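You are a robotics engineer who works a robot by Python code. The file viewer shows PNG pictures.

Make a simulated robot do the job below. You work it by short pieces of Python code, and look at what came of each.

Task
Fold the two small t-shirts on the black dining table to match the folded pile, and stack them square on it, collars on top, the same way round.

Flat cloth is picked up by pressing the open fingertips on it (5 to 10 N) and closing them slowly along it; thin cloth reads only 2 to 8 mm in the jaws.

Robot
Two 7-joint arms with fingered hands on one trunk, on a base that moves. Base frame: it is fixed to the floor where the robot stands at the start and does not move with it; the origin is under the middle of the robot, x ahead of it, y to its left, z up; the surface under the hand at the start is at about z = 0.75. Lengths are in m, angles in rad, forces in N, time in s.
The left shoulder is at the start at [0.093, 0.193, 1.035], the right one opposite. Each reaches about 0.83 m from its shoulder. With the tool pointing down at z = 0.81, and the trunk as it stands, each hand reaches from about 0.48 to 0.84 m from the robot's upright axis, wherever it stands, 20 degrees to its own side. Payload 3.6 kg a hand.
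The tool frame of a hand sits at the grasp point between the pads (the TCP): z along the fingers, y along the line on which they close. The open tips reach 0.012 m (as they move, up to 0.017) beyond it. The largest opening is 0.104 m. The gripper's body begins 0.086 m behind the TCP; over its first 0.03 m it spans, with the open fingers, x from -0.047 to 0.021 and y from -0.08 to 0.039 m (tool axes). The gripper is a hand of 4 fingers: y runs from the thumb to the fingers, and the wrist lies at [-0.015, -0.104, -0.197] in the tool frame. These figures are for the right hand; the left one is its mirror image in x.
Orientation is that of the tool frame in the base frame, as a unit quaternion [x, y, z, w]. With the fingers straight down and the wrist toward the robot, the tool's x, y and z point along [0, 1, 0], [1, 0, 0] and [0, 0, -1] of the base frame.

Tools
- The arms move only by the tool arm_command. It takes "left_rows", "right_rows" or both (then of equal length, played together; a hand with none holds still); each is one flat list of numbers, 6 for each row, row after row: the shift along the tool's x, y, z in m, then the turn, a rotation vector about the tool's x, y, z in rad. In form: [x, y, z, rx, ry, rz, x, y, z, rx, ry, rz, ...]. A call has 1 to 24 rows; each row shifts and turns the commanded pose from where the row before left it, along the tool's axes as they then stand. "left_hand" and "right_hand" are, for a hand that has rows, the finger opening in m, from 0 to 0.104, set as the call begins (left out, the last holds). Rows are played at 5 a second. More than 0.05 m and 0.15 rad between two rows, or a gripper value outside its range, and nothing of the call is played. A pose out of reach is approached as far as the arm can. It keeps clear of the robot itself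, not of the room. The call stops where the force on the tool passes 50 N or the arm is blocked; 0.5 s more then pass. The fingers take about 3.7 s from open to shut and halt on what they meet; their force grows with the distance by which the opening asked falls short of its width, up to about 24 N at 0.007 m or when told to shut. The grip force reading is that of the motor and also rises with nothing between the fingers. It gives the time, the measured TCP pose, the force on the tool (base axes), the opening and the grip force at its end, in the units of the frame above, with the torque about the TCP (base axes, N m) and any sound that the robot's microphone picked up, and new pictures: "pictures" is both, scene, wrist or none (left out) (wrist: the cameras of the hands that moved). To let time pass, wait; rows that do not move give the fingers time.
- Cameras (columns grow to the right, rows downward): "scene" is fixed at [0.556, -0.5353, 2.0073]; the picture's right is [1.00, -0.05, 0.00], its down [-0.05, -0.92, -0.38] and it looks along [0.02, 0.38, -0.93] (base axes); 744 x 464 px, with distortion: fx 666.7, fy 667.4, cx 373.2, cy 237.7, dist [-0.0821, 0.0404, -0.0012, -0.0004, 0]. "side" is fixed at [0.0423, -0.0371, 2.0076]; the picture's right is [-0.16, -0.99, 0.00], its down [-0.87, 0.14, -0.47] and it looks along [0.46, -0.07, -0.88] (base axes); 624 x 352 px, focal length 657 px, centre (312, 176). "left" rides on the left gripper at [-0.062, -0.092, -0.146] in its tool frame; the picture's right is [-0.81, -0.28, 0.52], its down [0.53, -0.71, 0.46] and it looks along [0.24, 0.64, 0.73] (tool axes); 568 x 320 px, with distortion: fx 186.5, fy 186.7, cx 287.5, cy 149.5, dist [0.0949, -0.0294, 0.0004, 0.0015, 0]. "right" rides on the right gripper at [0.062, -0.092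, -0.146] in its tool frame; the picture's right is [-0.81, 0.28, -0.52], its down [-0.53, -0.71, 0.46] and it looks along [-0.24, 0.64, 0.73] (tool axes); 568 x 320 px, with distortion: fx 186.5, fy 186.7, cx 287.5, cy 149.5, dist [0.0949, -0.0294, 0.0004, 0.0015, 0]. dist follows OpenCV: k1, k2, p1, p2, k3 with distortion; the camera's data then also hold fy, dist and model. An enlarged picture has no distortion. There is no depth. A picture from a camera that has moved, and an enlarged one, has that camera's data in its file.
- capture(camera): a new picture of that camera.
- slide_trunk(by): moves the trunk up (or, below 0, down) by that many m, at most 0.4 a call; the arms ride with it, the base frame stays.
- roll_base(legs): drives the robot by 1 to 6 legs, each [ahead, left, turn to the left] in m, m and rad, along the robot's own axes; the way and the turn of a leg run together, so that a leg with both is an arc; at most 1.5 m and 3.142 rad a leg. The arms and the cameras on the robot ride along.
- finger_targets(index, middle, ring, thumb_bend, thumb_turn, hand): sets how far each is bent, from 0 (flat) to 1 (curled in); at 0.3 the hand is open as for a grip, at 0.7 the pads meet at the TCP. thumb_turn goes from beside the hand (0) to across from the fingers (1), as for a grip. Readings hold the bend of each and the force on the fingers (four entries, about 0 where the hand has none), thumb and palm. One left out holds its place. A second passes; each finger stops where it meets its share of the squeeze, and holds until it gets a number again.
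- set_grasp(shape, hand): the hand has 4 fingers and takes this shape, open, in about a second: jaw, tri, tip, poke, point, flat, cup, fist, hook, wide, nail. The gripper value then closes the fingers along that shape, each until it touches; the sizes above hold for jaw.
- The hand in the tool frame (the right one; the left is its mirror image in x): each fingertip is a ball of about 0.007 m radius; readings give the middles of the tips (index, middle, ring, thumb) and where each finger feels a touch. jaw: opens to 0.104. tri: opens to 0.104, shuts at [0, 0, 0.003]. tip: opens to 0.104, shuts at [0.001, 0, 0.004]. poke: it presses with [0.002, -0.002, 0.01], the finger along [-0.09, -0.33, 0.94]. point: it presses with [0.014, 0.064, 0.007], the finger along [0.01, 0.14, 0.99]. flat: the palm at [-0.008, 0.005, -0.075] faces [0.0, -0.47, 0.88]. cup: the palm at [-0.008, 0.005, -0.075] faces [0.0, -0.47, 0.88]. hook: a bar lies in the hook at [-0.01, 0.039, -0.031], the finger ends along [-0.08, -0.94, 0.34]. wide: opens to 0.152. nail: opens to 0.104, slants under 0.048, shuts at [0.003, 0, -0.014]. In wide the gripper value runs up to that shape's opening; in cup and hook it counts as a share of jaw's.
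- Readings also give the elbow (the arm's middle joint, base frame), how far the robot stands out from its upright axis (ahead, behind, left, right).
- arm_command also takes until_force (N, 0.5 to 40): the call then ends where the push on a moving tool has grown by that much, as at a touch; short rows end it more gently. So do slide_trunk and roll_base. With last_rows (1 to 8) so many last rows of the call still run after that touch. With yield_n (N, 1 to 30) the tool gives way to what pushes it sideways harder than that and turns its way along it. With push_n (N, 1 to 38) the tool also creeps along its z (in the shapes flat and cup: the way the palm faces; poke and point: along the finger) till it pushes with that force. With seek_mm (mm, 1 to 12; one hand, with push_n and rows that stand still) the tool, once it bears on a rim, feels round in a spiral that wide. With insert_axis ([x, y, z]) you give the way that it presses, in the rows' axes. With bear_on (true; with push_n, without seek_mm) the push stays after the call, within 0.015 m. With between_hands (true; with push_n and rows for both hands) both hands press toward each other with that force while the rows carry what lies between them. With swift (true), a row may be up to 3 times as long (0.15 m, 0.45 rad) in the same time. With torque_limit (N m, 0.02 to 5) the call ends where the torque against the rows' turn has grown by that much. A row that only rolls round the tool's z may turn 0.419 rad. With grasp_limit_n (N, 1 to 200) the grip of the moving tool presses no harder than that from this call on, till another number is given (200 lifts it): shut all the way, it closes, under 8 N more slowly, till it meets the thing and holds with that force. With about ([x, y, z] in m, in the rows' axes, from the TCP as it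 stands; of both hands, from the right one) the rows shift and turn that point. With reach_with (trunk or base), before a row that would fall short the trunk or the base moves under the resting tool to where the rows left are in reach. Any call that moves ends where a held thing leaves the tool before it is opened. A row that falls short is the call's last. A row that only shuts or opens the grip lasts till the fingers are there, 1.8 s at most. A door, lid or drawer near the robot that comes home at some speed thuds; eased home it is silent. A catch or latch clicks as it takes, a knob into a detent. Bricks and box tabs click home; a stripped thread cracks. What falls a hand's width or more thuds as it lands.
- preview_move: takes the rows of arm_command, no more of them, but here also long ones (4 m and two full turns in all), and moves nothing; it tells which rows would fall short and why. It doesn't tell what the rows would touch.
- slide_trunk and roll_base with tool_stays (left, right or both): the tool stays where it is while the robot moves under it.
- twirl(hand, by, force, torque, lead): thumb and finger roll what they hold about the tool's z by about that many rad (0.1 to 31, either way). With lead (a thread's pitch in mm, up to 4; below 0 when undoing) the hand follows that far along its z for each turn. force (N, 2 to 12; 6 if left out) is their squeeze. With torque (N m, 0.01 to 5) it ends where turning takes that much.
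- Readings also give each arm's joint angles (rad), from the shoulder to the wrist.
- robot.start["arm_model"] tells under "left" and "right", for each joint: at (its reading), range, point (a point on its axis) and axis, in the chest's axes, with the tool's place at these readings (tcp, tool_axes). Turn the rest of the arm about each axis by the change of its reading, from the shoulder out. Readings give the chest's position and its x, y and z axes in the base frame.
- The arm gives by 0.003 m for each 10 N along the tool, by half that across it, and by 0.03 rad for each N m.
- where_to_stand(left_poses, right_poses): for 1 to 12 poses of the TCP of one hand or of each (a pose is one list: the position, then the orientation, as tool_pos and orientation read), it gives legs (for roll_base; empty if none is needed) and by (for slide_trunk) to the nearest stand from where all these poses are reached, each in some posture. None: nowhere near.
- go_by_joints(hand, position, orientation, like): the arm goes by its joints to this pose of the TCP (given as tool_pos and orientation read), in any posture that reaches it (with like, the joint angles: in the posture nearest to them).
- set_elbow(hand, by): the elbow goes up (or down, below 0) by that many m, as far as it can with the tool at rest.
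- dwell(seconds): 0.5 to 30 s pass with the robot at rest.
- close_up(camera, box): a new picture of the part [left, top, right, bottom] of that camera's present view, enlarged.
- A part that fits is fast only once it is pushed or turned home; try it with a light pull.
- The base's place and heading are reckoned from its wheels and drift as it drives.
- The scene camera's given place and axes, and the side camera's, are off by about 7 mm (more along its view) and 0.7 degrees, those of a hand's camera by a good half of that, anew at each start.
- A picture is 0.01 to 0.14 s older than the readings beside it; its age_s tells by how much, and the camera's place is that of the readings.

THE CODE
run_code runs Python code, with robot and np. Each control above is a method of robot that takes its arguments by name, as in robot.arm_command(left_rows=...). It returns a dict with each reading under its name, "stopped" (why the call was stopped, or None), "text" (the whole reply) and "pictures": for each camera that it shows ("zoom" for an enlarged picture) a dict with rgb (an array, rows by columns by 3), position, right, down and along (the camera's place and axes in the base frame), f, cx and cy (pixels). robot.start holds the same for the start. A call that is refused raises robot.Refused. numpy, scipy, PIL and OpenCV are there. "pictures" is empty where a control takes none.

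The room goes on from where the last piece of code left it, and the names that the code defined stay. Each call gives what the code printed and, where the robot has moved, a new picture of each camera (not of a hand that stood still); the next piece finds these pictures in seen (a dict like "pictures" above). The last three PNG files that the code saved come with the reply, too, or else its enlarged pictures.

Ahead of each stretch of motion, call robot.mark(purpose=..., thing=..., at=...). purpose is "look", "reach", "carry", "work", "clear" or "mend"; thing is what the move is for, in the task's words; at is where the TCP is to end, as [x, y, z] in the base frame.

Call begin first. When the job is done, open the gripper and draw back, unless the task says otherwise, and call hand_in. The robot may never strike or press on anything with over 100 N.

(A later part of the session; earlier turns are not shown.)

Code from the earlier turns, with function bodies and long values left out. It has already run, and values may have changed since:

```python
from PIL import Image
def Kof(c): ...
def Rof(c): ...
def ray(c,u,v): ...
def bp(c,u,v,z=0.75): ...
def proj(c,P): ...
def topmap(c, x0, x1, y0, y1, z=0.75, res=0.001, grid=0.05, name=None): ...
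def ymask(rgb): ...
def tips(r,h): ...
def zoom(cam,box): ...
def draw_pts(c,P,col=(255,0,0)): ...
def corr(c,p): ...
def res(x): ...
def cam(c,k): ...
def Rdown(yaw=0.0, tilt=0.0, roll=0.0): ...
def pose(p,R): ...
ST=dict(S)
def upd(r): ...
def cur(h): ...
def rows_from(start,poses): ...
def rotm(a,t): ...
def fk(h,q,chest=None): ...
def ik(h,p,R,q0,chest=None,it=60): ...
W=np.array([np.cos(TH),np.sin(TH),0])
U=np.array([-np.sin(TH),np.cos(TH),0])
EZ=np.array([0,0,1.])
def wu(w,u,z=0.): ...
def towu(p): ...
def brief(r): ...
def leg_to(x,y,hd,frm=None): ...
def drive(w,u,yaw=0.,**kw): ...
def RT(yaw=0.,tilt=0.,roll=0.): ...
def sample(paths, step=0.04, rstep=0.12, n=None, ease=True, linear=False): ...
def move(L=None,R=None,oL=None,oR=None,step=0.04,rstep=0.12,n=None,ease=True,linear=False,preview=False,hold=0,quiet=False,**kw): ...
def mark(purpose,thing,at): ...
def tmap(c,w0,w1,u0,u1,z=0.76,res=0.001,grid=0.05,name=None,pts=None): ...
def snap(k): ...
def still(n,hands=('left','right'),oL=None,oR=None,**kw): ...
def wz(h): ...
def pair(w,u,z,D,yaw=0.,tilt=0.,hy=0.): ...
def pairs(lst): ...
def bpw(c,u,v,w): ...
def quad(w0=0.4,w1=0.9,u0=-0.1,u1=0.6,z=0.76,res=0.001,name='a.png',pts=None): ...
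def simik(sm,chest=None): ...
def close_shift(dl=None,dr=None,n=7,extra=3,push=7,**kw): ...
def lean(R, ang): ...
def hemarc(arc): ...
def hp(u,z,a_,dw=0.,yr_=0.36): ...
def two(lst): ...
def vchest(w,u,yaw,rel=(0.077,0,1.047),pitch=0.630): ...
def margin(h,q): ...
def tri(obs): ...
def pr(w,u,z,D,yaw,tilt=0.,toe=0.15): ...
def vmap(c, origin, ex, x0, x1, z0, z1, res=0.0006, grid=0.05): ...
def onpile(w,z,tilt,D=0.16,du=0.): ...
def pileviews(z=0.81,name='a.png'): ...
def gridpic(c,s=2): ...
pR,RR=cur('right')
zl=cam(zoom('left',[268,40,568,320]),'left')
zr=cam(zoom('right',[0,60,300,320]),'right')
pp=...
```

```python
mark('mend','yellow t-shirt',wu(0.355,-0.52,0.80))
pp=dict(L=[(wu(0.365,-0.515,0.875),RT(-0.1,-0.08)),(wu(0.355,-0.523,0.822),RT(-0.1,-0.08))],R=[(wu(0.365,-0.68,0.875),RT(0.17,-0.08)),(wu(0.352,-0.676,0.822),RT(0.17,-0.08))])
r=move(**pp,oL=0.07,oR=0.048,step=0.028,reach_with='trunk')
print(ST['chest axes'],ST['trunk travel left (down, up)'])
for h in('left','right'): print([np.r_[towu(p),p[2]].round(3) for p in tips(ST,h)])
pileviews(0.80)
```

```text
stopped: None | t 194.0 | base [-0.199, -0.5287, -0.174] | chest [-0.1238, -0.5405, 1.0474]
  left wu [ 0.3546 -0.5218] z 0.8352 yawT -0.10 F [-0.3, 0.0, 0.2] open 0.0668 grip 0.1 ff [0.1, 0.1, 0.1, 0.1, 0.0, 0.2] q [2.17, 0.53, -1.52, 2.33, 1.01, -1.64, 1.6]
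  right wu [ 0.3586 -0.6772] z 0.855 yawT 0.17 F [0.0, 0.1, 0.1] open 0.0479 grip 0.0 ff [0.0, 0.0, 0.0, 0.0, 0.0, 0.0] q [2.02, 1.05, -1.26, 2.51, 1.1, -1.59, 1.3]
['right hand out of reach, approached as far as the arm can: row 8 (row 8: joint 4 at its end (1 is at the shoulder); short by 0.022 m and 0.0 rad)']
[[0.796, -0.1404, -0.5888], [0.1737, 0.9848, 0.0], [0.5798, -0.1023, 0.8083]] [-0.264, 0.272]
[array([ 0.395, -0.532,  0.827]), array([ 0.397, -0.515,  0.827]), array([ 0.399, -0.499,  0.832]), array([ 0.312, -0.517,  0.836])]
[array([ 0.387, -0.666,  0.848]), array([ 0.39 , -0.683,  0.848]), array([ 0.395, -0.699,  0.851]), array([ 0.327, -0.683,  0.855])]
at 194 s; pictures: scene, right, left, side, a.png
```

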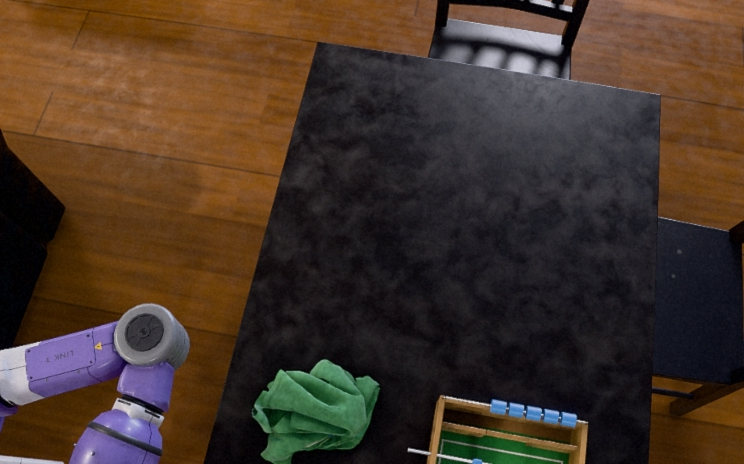

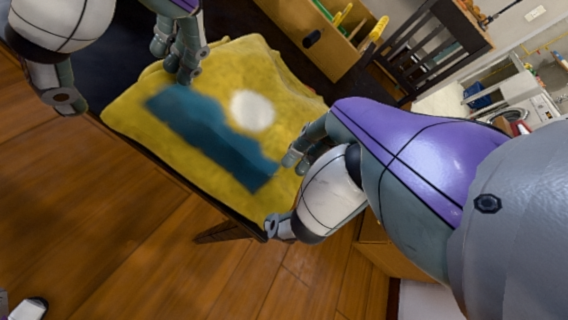

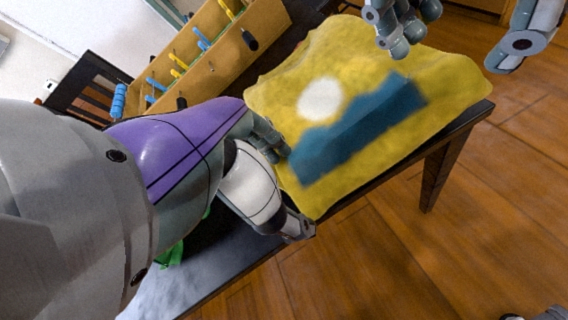

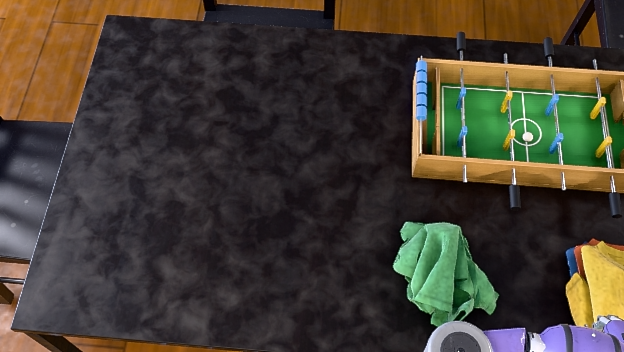

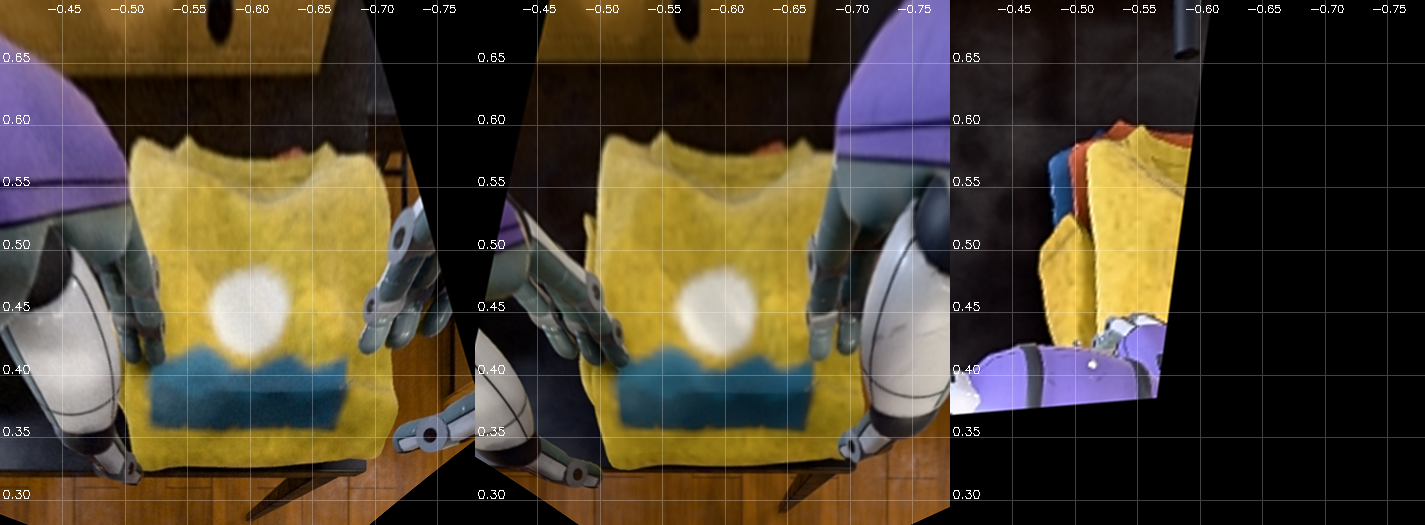

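```python
r=upd(robot.slide_trunk(by=0.06,tool_stays='both')); brief(r); print(ST['chest axes'],ST['trunk travel left (down, up)'])
r=move(L=[(wu(0.355,-0.523,0.813),RT(-0.1,-0.07))],R=[(wu(0.350,-0.676,0.813),RT(0.15,-0.07))],step=0.015)
r=still(7,push_n=4)
for h in('left','right'): print([np.r_[towu(p),p[2]].round(3) for p in tips(ST,h)])
Image.fromarray(np.hstack([zoom('left',[230,20,530,270])['rgb'],zoom('right',[40,20,340,270])['rgb']])).save('b.png')
```

```text
stopped: None | t 195.6 | base [-0.199, -0.5287, -0.174] | chest [-0.1344, -0.5386, 1.103]
  left wu [ 0.3551 -0.522 ] z 0.8347 yawT -0.10 F [-0.4, -0.5, -0.1] open 0.0668 grip 0.0 ff [0.0, 0.0, 0.0, 0.1, 0.1, 0.1] q [2.04, 0.54, -1.66, 2.28, 0.85, -1.53, 1.61]
  right wu [ 0.3591 -0.6779] z 0.8543 yawT 0.17 F [-0.2, 0.2, 0.1] open 0.0479 grip 0.1 ff [0.0, 0.0, 0.0, 0.1, 0.1, 0.0] q [1.86, 1.06, -1.4, 2.47, 0.89, -1.47, 1.3]
[[0.8251, -0.1455, -0.5459], [0.1737, 0.9848, 0.0], [0.5376, -0.0948, 0.8378]] [-0.324, 0.212]
stopped: None | t 196.9 | base [-0.199, -0.5287, -0.174] | chest [-0.1346, -0.5386, 1.1031]
  left wu [ 0.3552 -0.5232] z 0.8145 yawT -0.10 F [0.0, -0.7, 2.6] open 0.0683 grip 0.1 ff [0.1, 0.1, 0.0, 0.0, 0.1, 0.0] q [2.0, 0.53, -1.7, 2.27, 0.76, -1.52, 1.62]
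  right wu [ 0.3498 -0.6758] z 0.8137 yawT 0.15 F [0.5, 0.1, 1.3] open 0.0479 grip 0.1 ff [0.1, 0.1, 0.1, 0.0, 0.1, 0.1] q [1.74, 1.04, -1.46, 2.48, 0.7, -1.46, 1.38]
stopped: None | t 199.2 | base [-0.199, -0.5287, -0.174] | chest [-0.1348, -0.5385, 1.103]
  left wu [ 0.3554 -0.5233] z 0.8137 yawT -0.10 F [-0.4, -0.8, 3.8] open 0.0696 grip 0.0 ff [0.1, 0.0, 0.0, 0.1, 0.1, 0.0] q [2.0, 0.53, -1.7, 2.27, 0.75, -1.52, 1.62]
  right wu [ 0.3496 -0.6756] z 0.8114 yawT 0.15 F [0.6, 0.1, 3.0] open 0.0483 grip 0.1 ff [0.0, 0.0, 0.0, 0.0, 0.1, 0.0] q [1.74, 1.04, -1.46, 2.48, 0.68, -1.46, 1.38]
[array([ 0.396, -0.534,  0.807]), array([ 0.398, -0.517,  0.808]), array([ 0.4  , -0.501,  0.811]), array([ 0.313, -0.519,  0.813])]
[array([ 0.378, -0.665,  0.805]), array([ 0.381, -0.683,  0.805]), array([ 0.385, -0.698,  0.809]), array([ 0.318, -0.68 ,  0.811])]
at 200 s; pictures: scene, right, left, side, b.png
```

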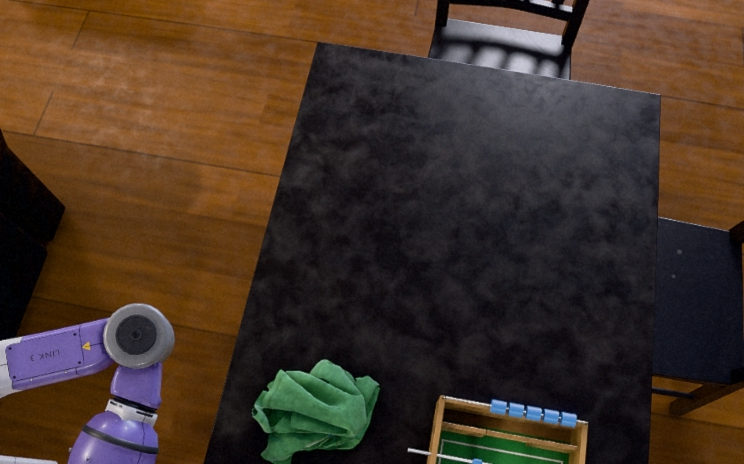

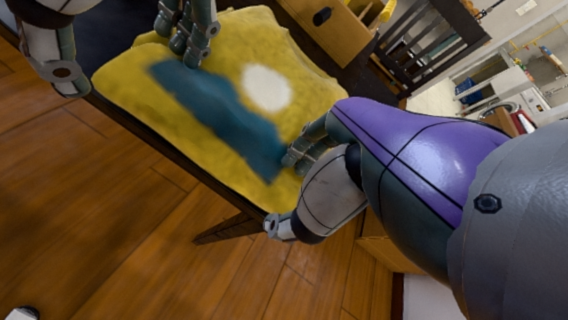

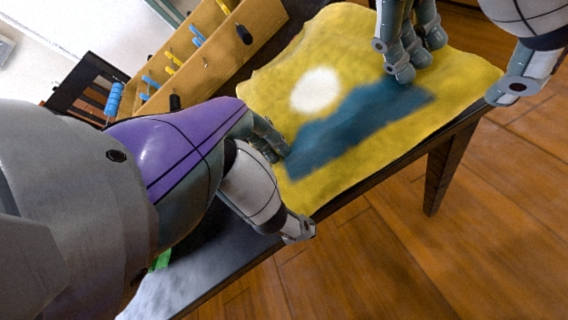

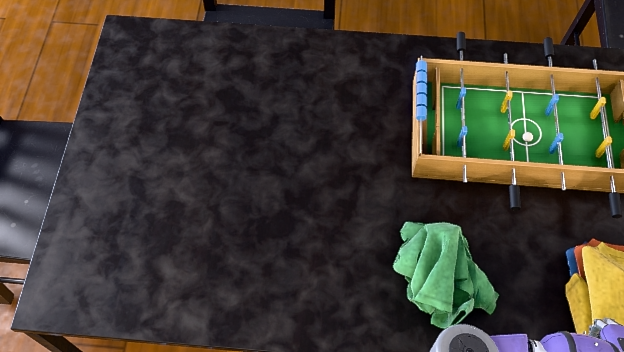

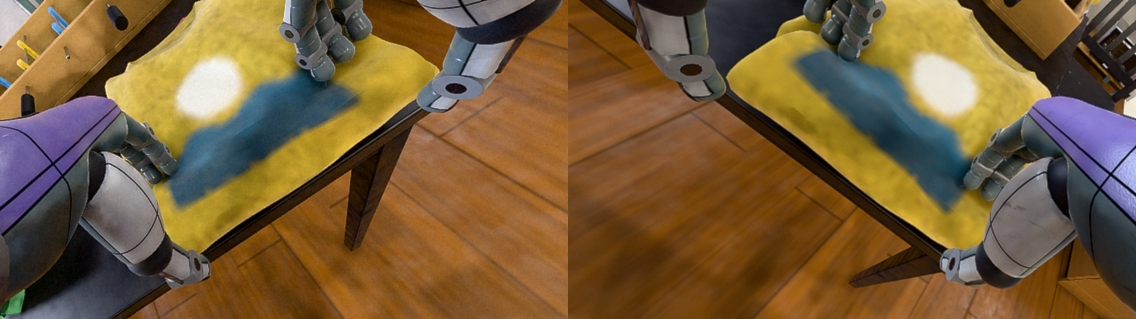

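```python
cl=snap('left'); cr=snap('right')
print(tri([(cl,(292,180)),(cr,(146,68))]),tri([(cl,(438,98)),(cr,(270,185))]))
for zz in(0.785,0.795,0.805):
    print(zz,towu(bp(cr,92,78,zz)).round(3),towu(bp(cl,503,73,zz)).round(3))
sd=snap('side')
for t in(0.0,0.05,0.1):
    print(t); move(L=[(wu(0.355,-0.523,0.808),RT(-0.1,t))],R=[(wu(0.350,-0.676,0.808),RT(0.15,t))],preview=True)
```

```text
(array([ 0.355 , -0.5271,  0.8163]), array([0.3, 0.4])) (array([ 0.3441, -0.6618,  0.8065]), array([1.2, 1. ]))
0.785 [ 0.336 -0.497] [ 0.339 -0.713]
0.795 [ 0.332 -0.504] [ 0.335 -0.705]
0.805 [ 0.328 -0.511] [ 0.331 -0.697]
0.0
N 1 ['every row is in reach']
0.05
N 2 ['right hand would fall short: row 2 (row 2: joint 4 at its end (1 is at the shoulder); short by 0.001 m and 0.052 rad; the last pose is in reach with the trunk moved by 0.05 m; with reach_with the robot looks for a place from which the rows are in reach)']
0.1
N 2 ['right hand would fall short: row 2 (row 2: joint 4 at its end (1 is at the shoulder); short by 0.001 m and 0.07 rad; the last pose is in reach with the trunk moved by 0.05 m; with reach_with the robot looks for a place from which the rows are in reach)']
at 200 s; pictures: scene, side
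```

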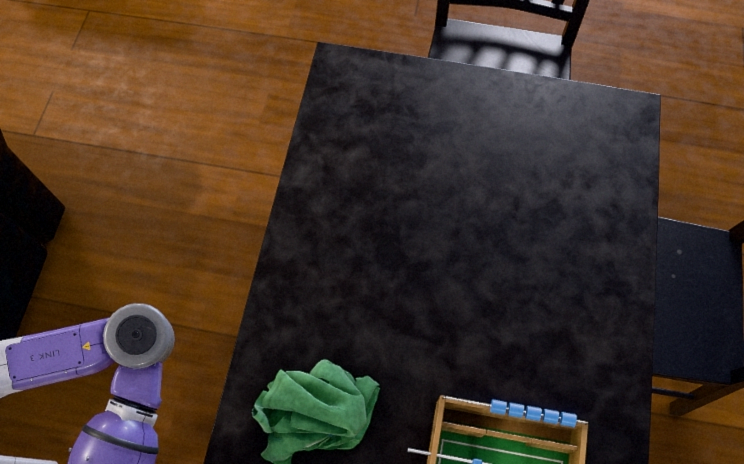

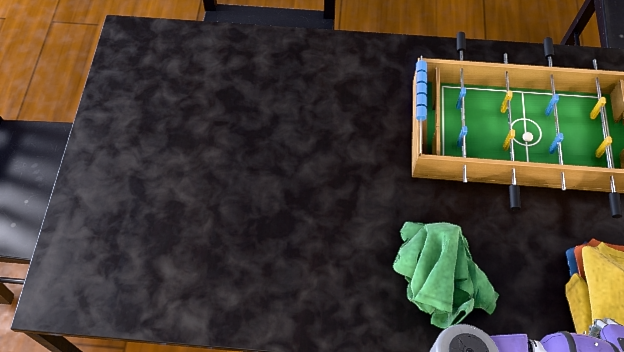

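```python
lr=[];rr=[]
for i in range(14):
    lr+=[0,0.033/12 if i<12 else 0,0.0013 if i<3 else 0,-0.03 if i<3 else 0,0,0]
    rr+=[0,0.022/8 if i<8 else 0,0.0007 if i<3 else 0,-0.023 if i<3 else 0,0,0]
r=upd(robot.arm_command(left_rows=lr,right_rows=rr,left_hand=0.0,right_hand=0.0,push_n=4.5)); brief(r)
for h in('left','right'): print(ST[h+'_fingertips'])
Image.fromarray(np.hstack([zoom('left',[230,20,530,270])['rgb'],zoom('right',[40,20,340,270])['rgb']])).save('b.png')
```

```text
stopped: None | t 203.0 | base [-0.199, -0.5287, -0.174] | chest [-0.1351, -0.5385, 1.1031]
  left wu [ 0.3879 -0.5265] z 0.811 yawT -0.10 F [-0.1, -0.5, 4.7] open 0.0 grip 21.5 ff [0.0, 0.1, 0.0, 0.0, 0.0, 0.0] q [1.98, 0.52, -1.72, 2.2, 0.64, -1.48, 1.6]
  right wu [ 0.3704 -0.672 ] z 0.8052 yawT 0.15 F [-2.3, 0.6, 2.8] open 0.0 grip 24.4 ff [0.0, 0.0, 0.1, 0.0, 0.0, 0.0] q [1.71, 1.02, -1.47, 2.44, 0.59, -1.42, 1.37]
[[-0.0053, 0.0018, 0.0043], [0.0108, 0.002, 0.0041], [0.0264, -0.0013, -0.0003], [0.0002, -0.0165, 0.0039]]
[[0.0064, 0.0005, 0.0036], [-0.0078, -0.0034, 0.0036], [-0.0281, -0.001, 0.0001], [-0.0001, -0.0031, 0.0024]]
at 204 s; pictures: scene, right, left, side, b.png
```

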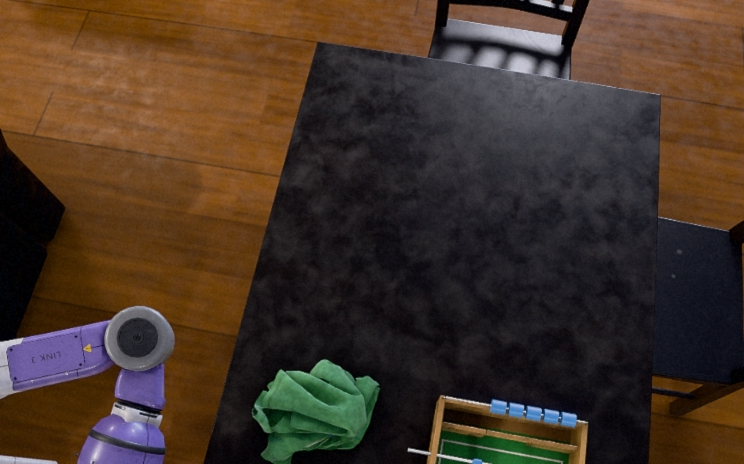

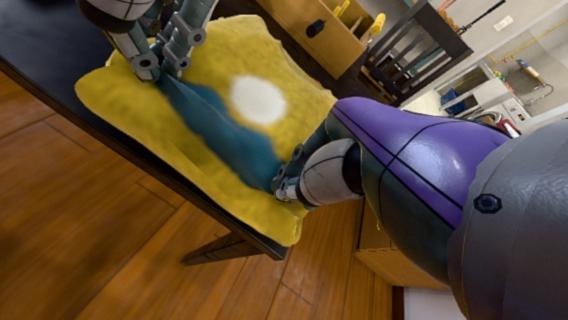

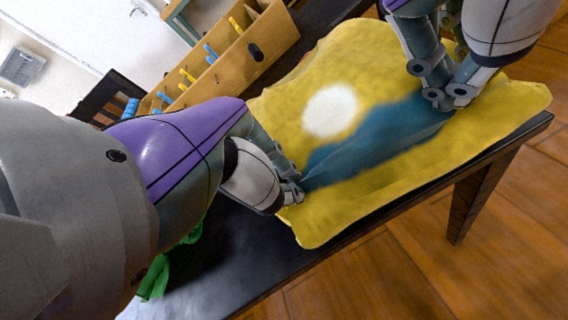

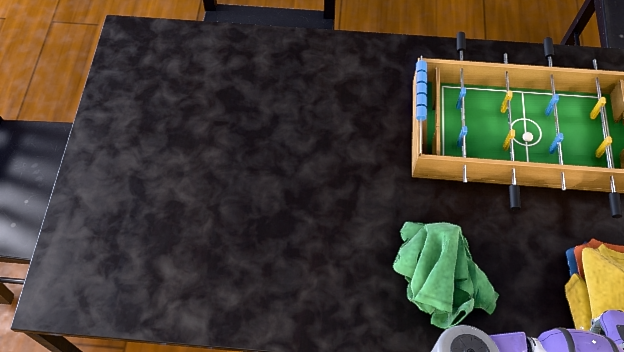

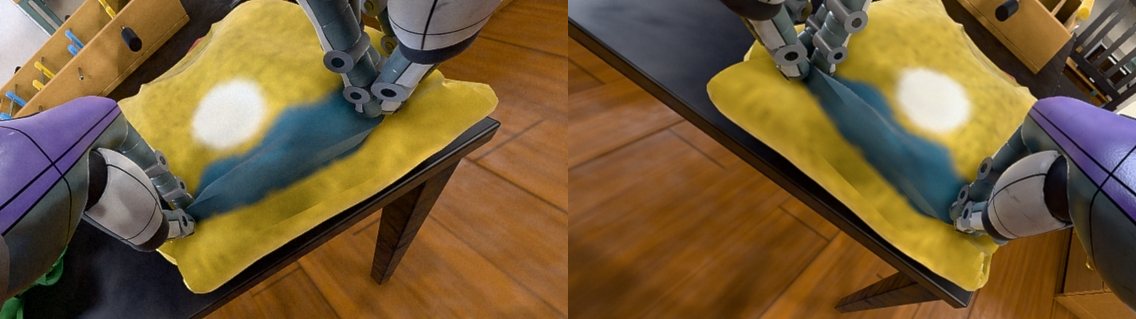

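```python
pL,RL=cur('left'); pR,RR=cur('right'); print(np.linalg.norm(pL-pR))
r=move(L=[(pL+0.04*EZ+0.006*W,RL)],R=[(pR+0.045*EZ+0.012*W,RR)],step=0.012)
for h in('left','right'): print(ST[h+'_fingertips'])
```

```text
0.14673230728098022
stopped: None | t 205.2 | base [-0.199, -0.5287, -0.174] | chest [-0.1345, -0.5386, 1.103]
  left wu [ 0.3941 -0.526 ] z 0.849 yawT -0.10 F [-0.3, -0.4, -0.1] open 0.0 grip 23.9 ff [0.1, 0.1, 0.0, 0.0, 0.1, 0.0] q [2.04, 0.53, -1.64, 2.22, 0.75, -1.52, 1.56]
  right wu [ 0.3832 -0.6722] z 0.8497 yawT 0.14 F [0.3, 0.2, 0.0] open 0.0 grip 12.9 ff [0.0, 0.2, 0.0, 0.0, 0.0, 0.0] q [1.8, 1.02, -1.38, 2.44, 0.75, -1.47, 1.32]
[[-0.0053, 0.0018, 0.0043], [0.0104, 0.0016, 0.0025], [0.0264, -0.0013, -0.0003], [0.0005, -0.0114, 0.0027]]
[[0.0059, 0.0051, 0.005], [-0.0104, 0.0003, 0.0027], [-0.0277, 0.0033, 0.0], [-0.0001, -0.0031, 0.0024]]
at 206 s; pictures: scene, right, left, side
```

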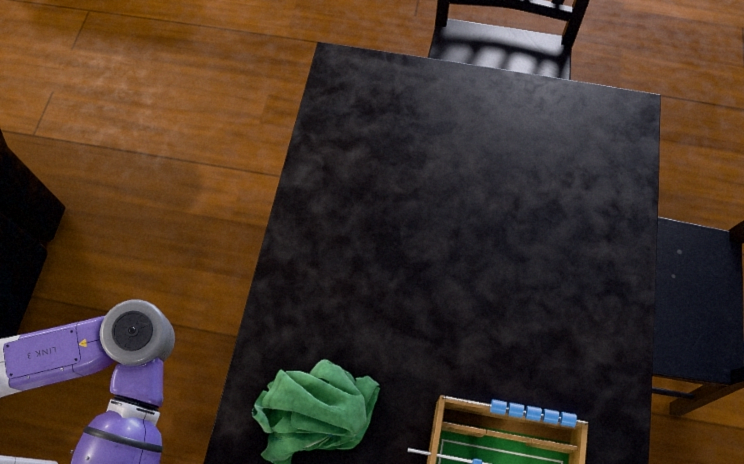

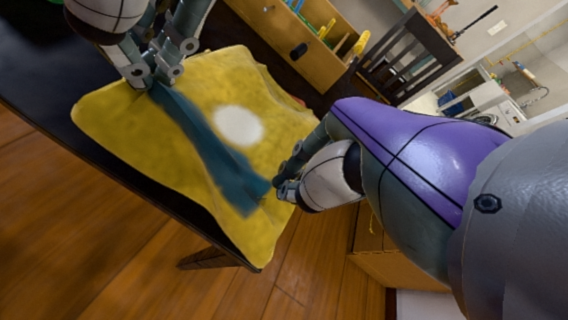

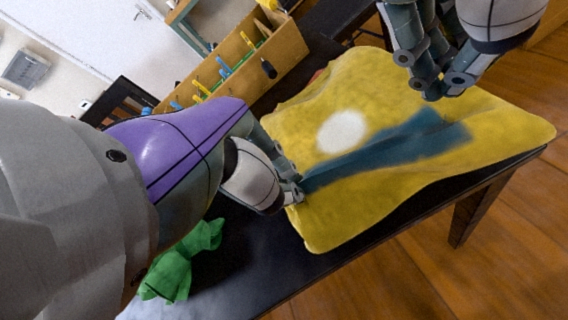

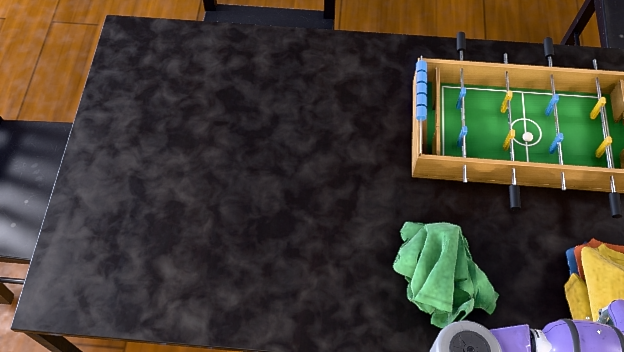

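```python
zl=cam(zoom('left',[290,30,568,260]),'left'); zr=cam(zoom('right',[60,30,340,280]),'right')
Image.fromarray(np.vstack([gridpic(zl),gridpic(zr)])).save('b.png')
pileviews(0.812)
```

```text
at 206 s; pictures: b.png, a.png
```

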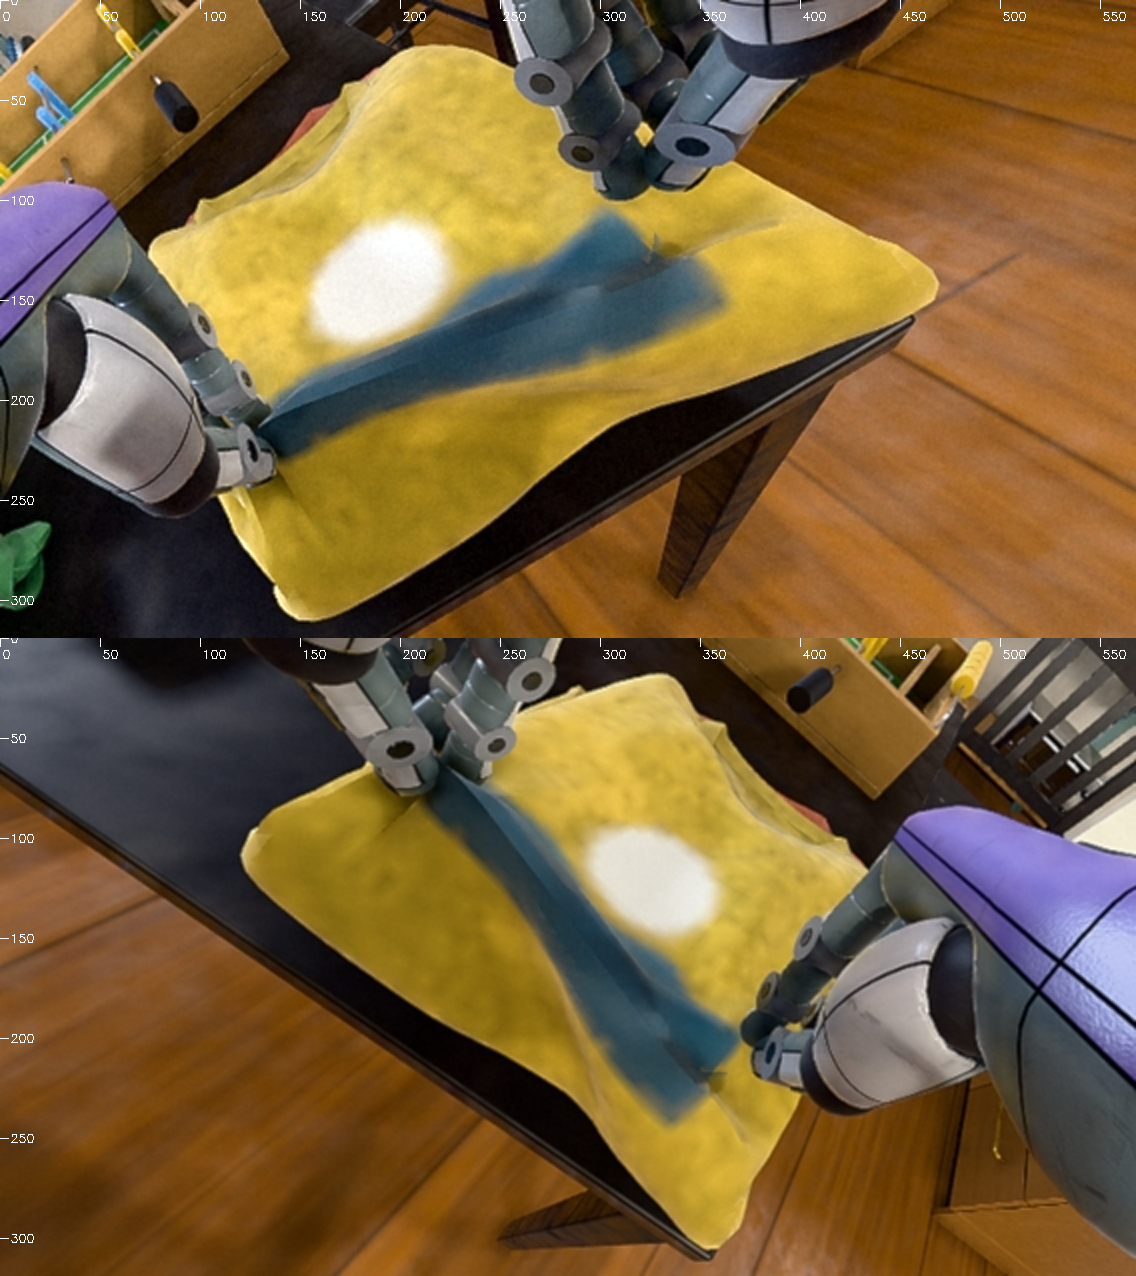

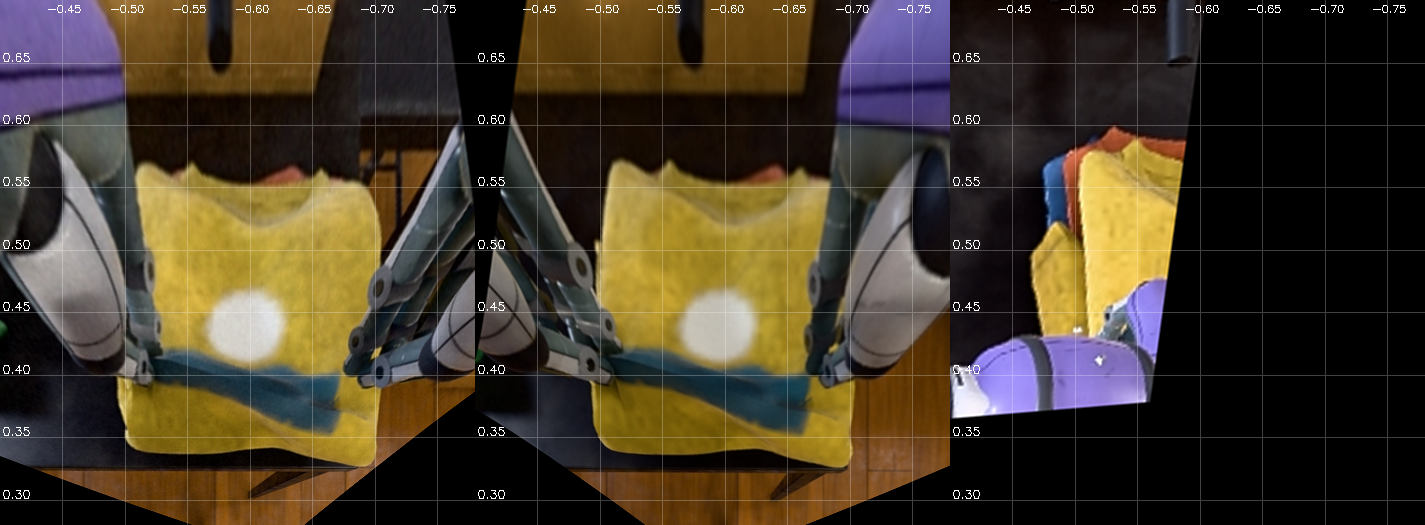

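```python
pp=dict(R=[(wu(0.376,-0.674,0.835),RT(0.13,0.05)),(wu(0.375,-0.675,0.816),RT(0.13,0.07))])
move(**pp,preview=True)
r=move(**pp,oR=0.046,step=0.005)
r=still(5,hands=['right'],push_n=6)
print([np.r_[towu(p),p[2]].round(3) for p in tips(ST,'right')])
im1=zoom('left',[330,20,568,200])['rgb']
r=close_shift(None,0.016,n=8,extra=3,push=6)
Image.fromarray(np.hstack([im1,zoom('left',[330,20,568,200])['rgb']])).save('b.png')
```

```text
N 2 ['every row is in reach']
stopped: None | t 208.0 | base [-0.199, -0.5287, -0.174] | chest [-0.1345, -0.5386, 1.1034]
  left wu [ 0.3942 -0.5261] z 0.849 yawT -0.10 F [-0.6, -0.5, -0.1] open 0.0 grip 24.3 ff [0.0, 0.1, 0.0, 0.1, 0.1, 0.1] q [2.04, 0.53, -1.64, 2.22, 0.75, -1.52, 1.56]
  right wu [ 0.3753 -0.6754] z 0.8162 yawT 0.14 F [0.2, 0.2, 0.4] open 0.0448 grip 0.0 ff [0.1, 0.0, 0.0, 0.0, 0.0, 0.0] q [1.7, 1.04, -1.47, 2.48, 0.5, -1.43, 1.4]
stopped: None | t 209.7 | base [-0.199, -0.5287, -0.174] | chest [-0.1346, -0.5385, 1.1034]
  left wu [ 0.394 -0.526] z 0.849 yawT -0.10 F [-0.7, -0.5, 0.0] open 0.0 grip 24.2 ff [0.0, 0.1, 0.0, 0.1, 0.1, 0.1] q [2.04, 0.53, -1.64, 2.22, 0.75, -1.52, 1.56]
  right wu [ 0.3756 -0.675 ] z 0.8096 yawT 0.14 F [0.8, 0.3, 2.5] open 0.0451 grip 0.0 ff [0.1, 0.1, 0.0, 0.1, 0.0, 0.1] q [1.68, 1.04, -1.48, 2.47, 0.48, -1.42, 1.4]
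[array([ 0.405, -0.664,  0.808]), array([ 0.407, -0.682,  0.808]), array([ 0.409, -0.698,  0.811]), array([ 0.345, -0.679,  0.803])]
stopped: None | t 212.5 | base [-0.199, -0.5287, -0.174] | chest [-0.135, -0.5385, 1.1034]
  left wu [ 0.3937 -0.5261] z 0.8493 yawT -0.10 F [-0.7, -0.2, -0.1] open 0.0 grip 24.2 ff [0.1, 0.1, 0.1, 0.1, 0.0, 0.0] q [2.04, 0.53, -1.64, 2.22, 0.75, -1.52, 1.56]
  right wu [ 0.3906 -0.6727] z 0.8104 yawT 0.14 F [-2.1, 0.3, 5.7] open 0.0021 grip 24.0 ff [0.0, 0.1, 0.0, 0.0, 0.1, 0.1] q [1.7, 1.02, -1.46, 2.41, 0.51, -1.4, 1.38]
left [[-0.0053, 0.0018, 0.0043], [0.0104, 0.0016, 0.0025], [0.0264, -0.0013, -0.0003], [0.0005, -0.0114, 0.0027]]
right [[0.0081, 0.0091, 0.004], [-0.0116, 0.0065, 0.0032], [-0.0273, 0.0034, 0.0003], [0.0002, -0.0079, 0.0034]]
at 213 s; pictures: scene, right, side, b.png
```

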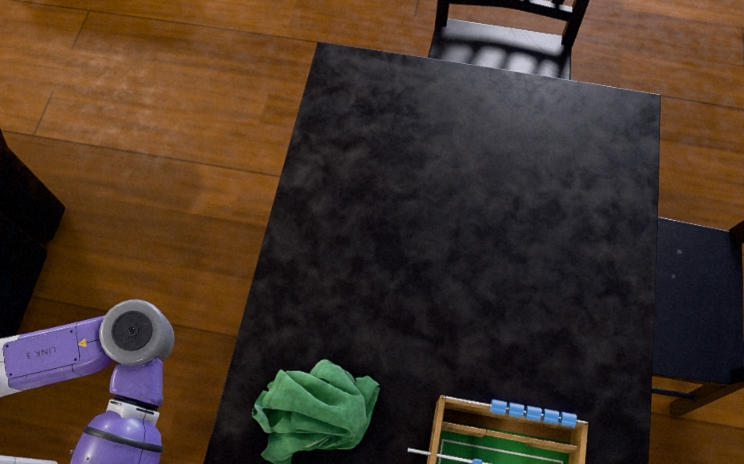

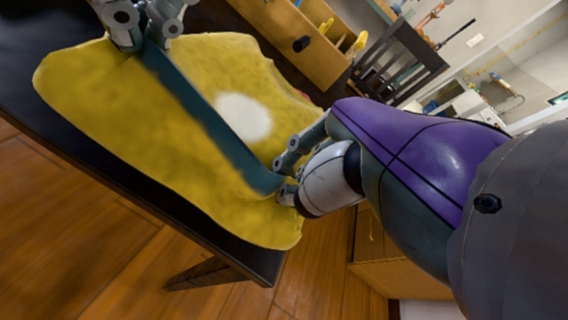

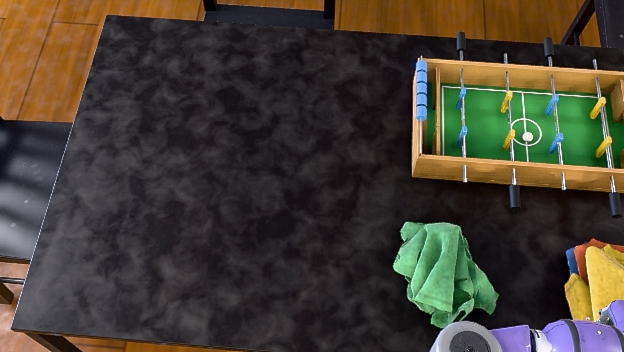

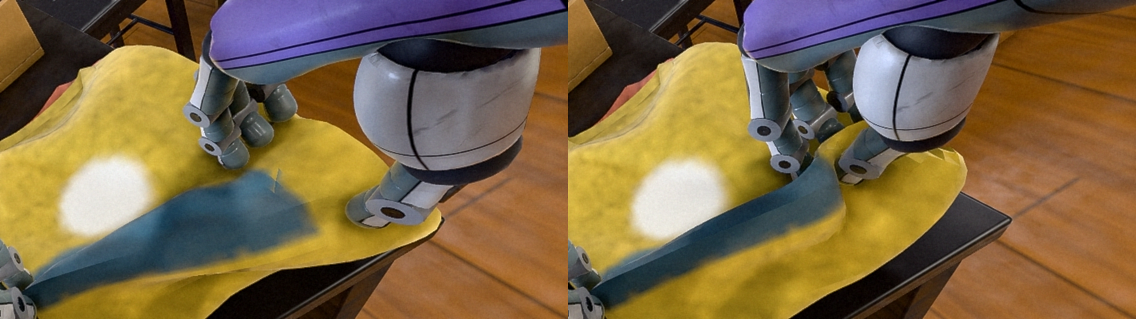

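```python
D2=0.148
pp=two([pr(0.40,-0.599,0.865,D2,-0.01,0.06,0.13),pr(0.47,-0.595,0.955,D2,0.03,0.12,0.14),pr(0.555,-0.59,1.05,D2,0.05,0.15),pr(0.575,-0.588,1.10,D2,0.05,0.15)])
move(**pp,preview=True)
r=move(L=pp['L'][:1],R=pp['R'][:1],step=0.015)
if min(ST['left_grip_force'],ST['right_grip_force'])>20:
    r=move(L=pp['L'][1:],R=pp['R'][1:],step=0.025)
cl=snap('left'); cr=snap('right')
pL,_=cur('left'); pR,_=cur('right'); ex=(pL-pR)/np.linalg.norm(pL-pR)
Image.fromarray(np.hstack([vmap(c_,(pL+pR)/2-0.02*W,ex,-0.17,0.17,0.78,1.14,res=0.0007) for c_ in(cl,cr)])).save('a.png')
```

```text
N 11 ['every row is in reach']
stopped: None | t 218.7 | base [-0.199, -0.5287, -0.174] | chest [-0.1343, -0.5386, 1.1025]
  left wu [ 0.4016 -0.5251] z 0.8653 yawT -0.13 F [-0.4, -0.4, -0.5] open 0.0 grip 24.0 ff [0.0, 0.1, 0.1, 0.0, 0.1, 0.0] q [2.08, 0.55, -1.63, 2.23, 0.76, -1.48, 1.53]
  right wu [ 0.3998 -0.6737] z 0.8624 yawT 0.12 F [0.2, 0.2, -0.3] open 0.0 grip 24.6 ff [0.0, 0.1, 0.0, 0.1, 0.1, 0.0] q [1.8, 1.02, -1.35, 2.43, 0.71, -1.48, 1.33]
stopped: None | t 222.3 | base [-0.199, -0.5287, -0.174] | chest [-0.1344, -0.5386, 1.1033]
  left wu [ 0.5701 -0.5147] z 1.1003 yawT -0.11 F [0.0, -0.4, -0.7] open 0.0 grip 24.2 ff [0.1, 0.0, 0.0, 0.1, 0.1, 0.0] q [2.44, 0.35, -1.38, 1.43, 1.17, -1.4, 0.91]
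  right wu [ 0.5787 -0.6621] z 1.1005 yawT 0.20 F [0.2, 0.1, -0.4] open 0.0 grip 24.2 ff [0.0, 0.0, 0.0, 0.0, 0.1, 0.1] q [2.28, 0.67, -1.15, 1.57, 1.13, -1.48, 0.7]
at 224 s; pictures: scene, right, left, side, a.png
```

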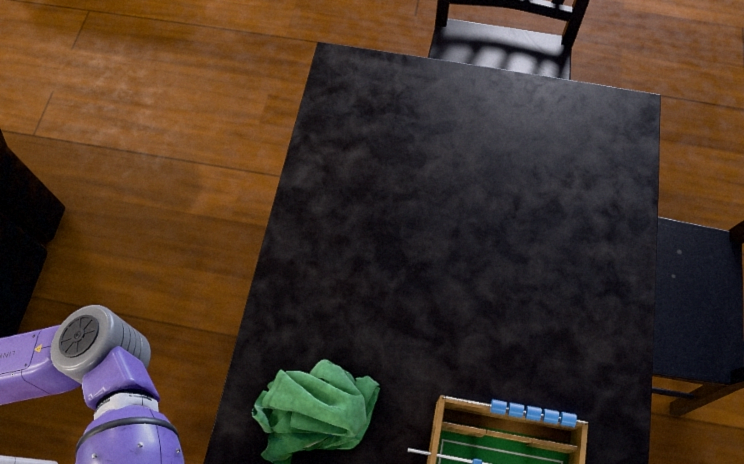

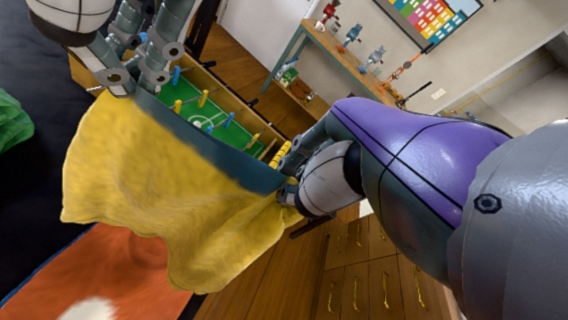

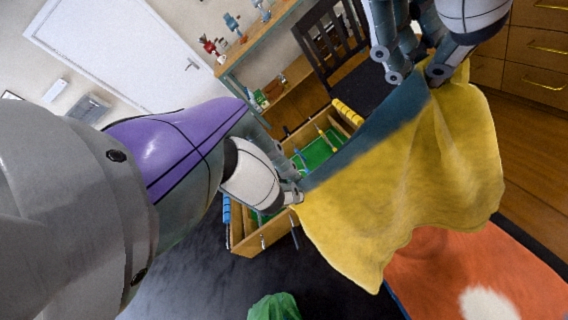

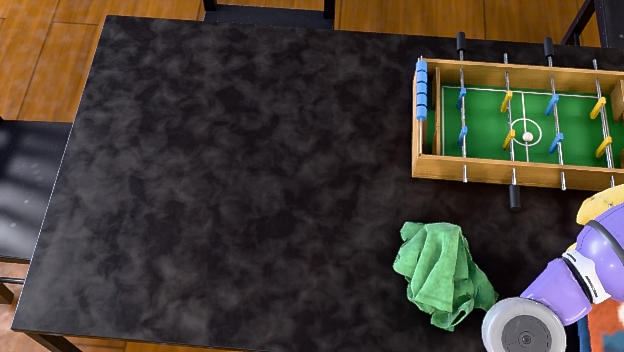

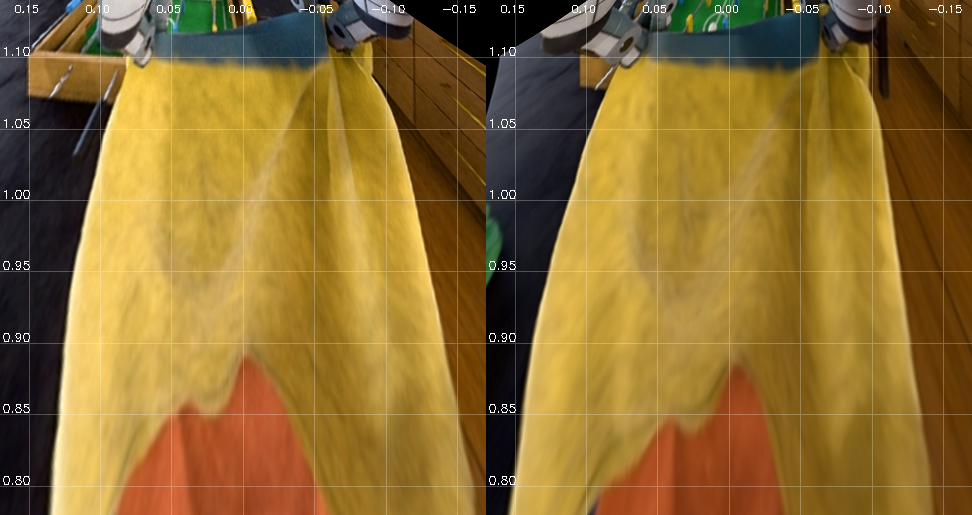

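```python
zl=cam(zoom('left',[280,100,568,320]),'left'); zr=cam(zoom('right',[0,130,300,320]),'right')
Image.fromarray(np.vstack([gridpic(zl),gridpic(zr)])).save('b.png')
print(tri([(cl,(376,293)),(cr,(62,220))]))
print(tri([(cl,(475,231)),(cr,(178,288))]))
print(tri([(cl,(415,228)),(cr,(161,237))]))
pileviews(0.79)
```

```text
(array([ 0.5138, -0.4892,  0.8672]), array([0., 0.]))
(array([ 0.5369, -0.6654,  0.7904]), array([0.4, 0.4]))
(array([ 0.5555, -0.592 ,  0.8738]), array([0.1, 0.1]))
at 224 s; pictures: b.png, a.png
```

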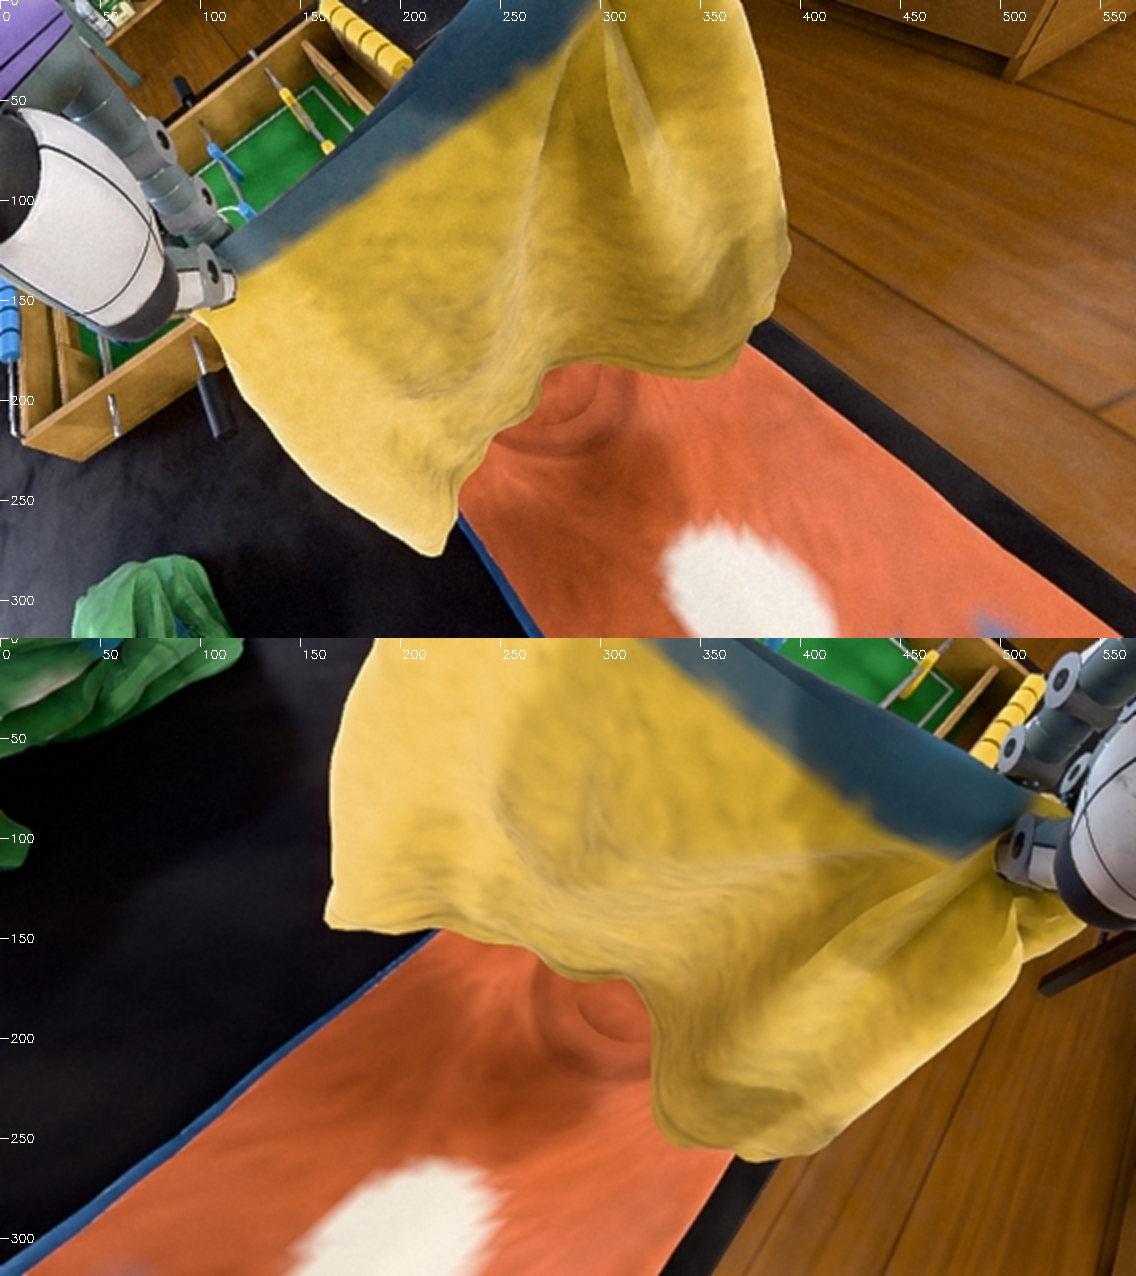

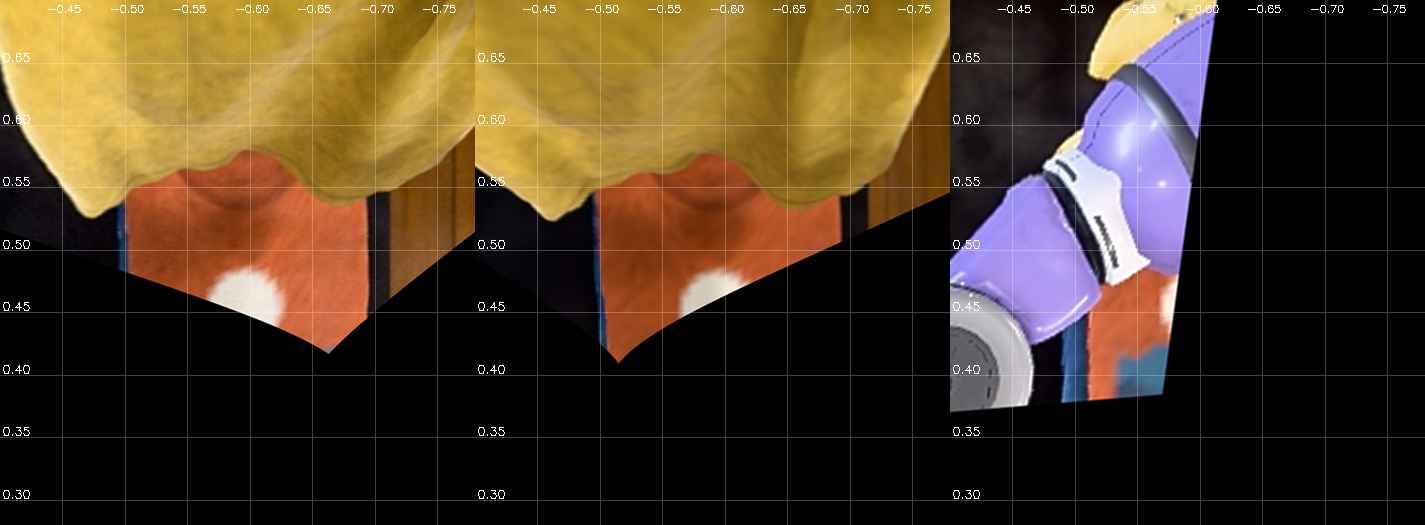

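```python
mark('carry','yellow t-shirt',wu(0.39,-0.525,0.82))
def onpile2(w,z,tilt,du=0.,dy=0.): return pr(w,-0.600+0.035*(w-0.37)+du,z,D2,0.04+dy,tilt)
lay=[onpile2(0.625,1.085,0.25),onpile2(0.648,1.052,0.3),onpile2(0.605,1.008,0.3),onpile2(0.55,0.968,0.27),onpile2(0.46,0.89,0.18),onpile2(0.415,0.845,0.1)]
move(**two(lay),preview=True,step=0.028)
r=move(**two(lay),step=0.028)
pileviews(0.805)
```

```text
N 17 ['every row is in reach']
stopped: None | t 227.6 | base [-0.199, -0.5287, -0.174] | chest [-0.1344, -0.5387, 1.1026]
  left wu [ 0.4121 -0.5259] z 0.8445 yawT -0.11 F [0.0, -0.4, -0.2] open 0.0 grip 24.0 ff [0.1, 0.0, 0.0, 0.0, 0.0, 0.0] q [2.0, 0.54, -1.65, 2.2, 0.64, -1.49, 1.55]
  right wu [ 0.4172 -0.672 ] z 0.845 yawT 0.19 F [0.5, 0.1, -0.1] open 0.0 grip 24.1 ff [0.0, 0.1, 0.0, 0.0, 0.0, 0.0] q [1.74, 1.03, -1.35, 2.37, 0.64, -1.35, 1.24]
at 228 s; pictures: scene, right, left, side, a.png
```

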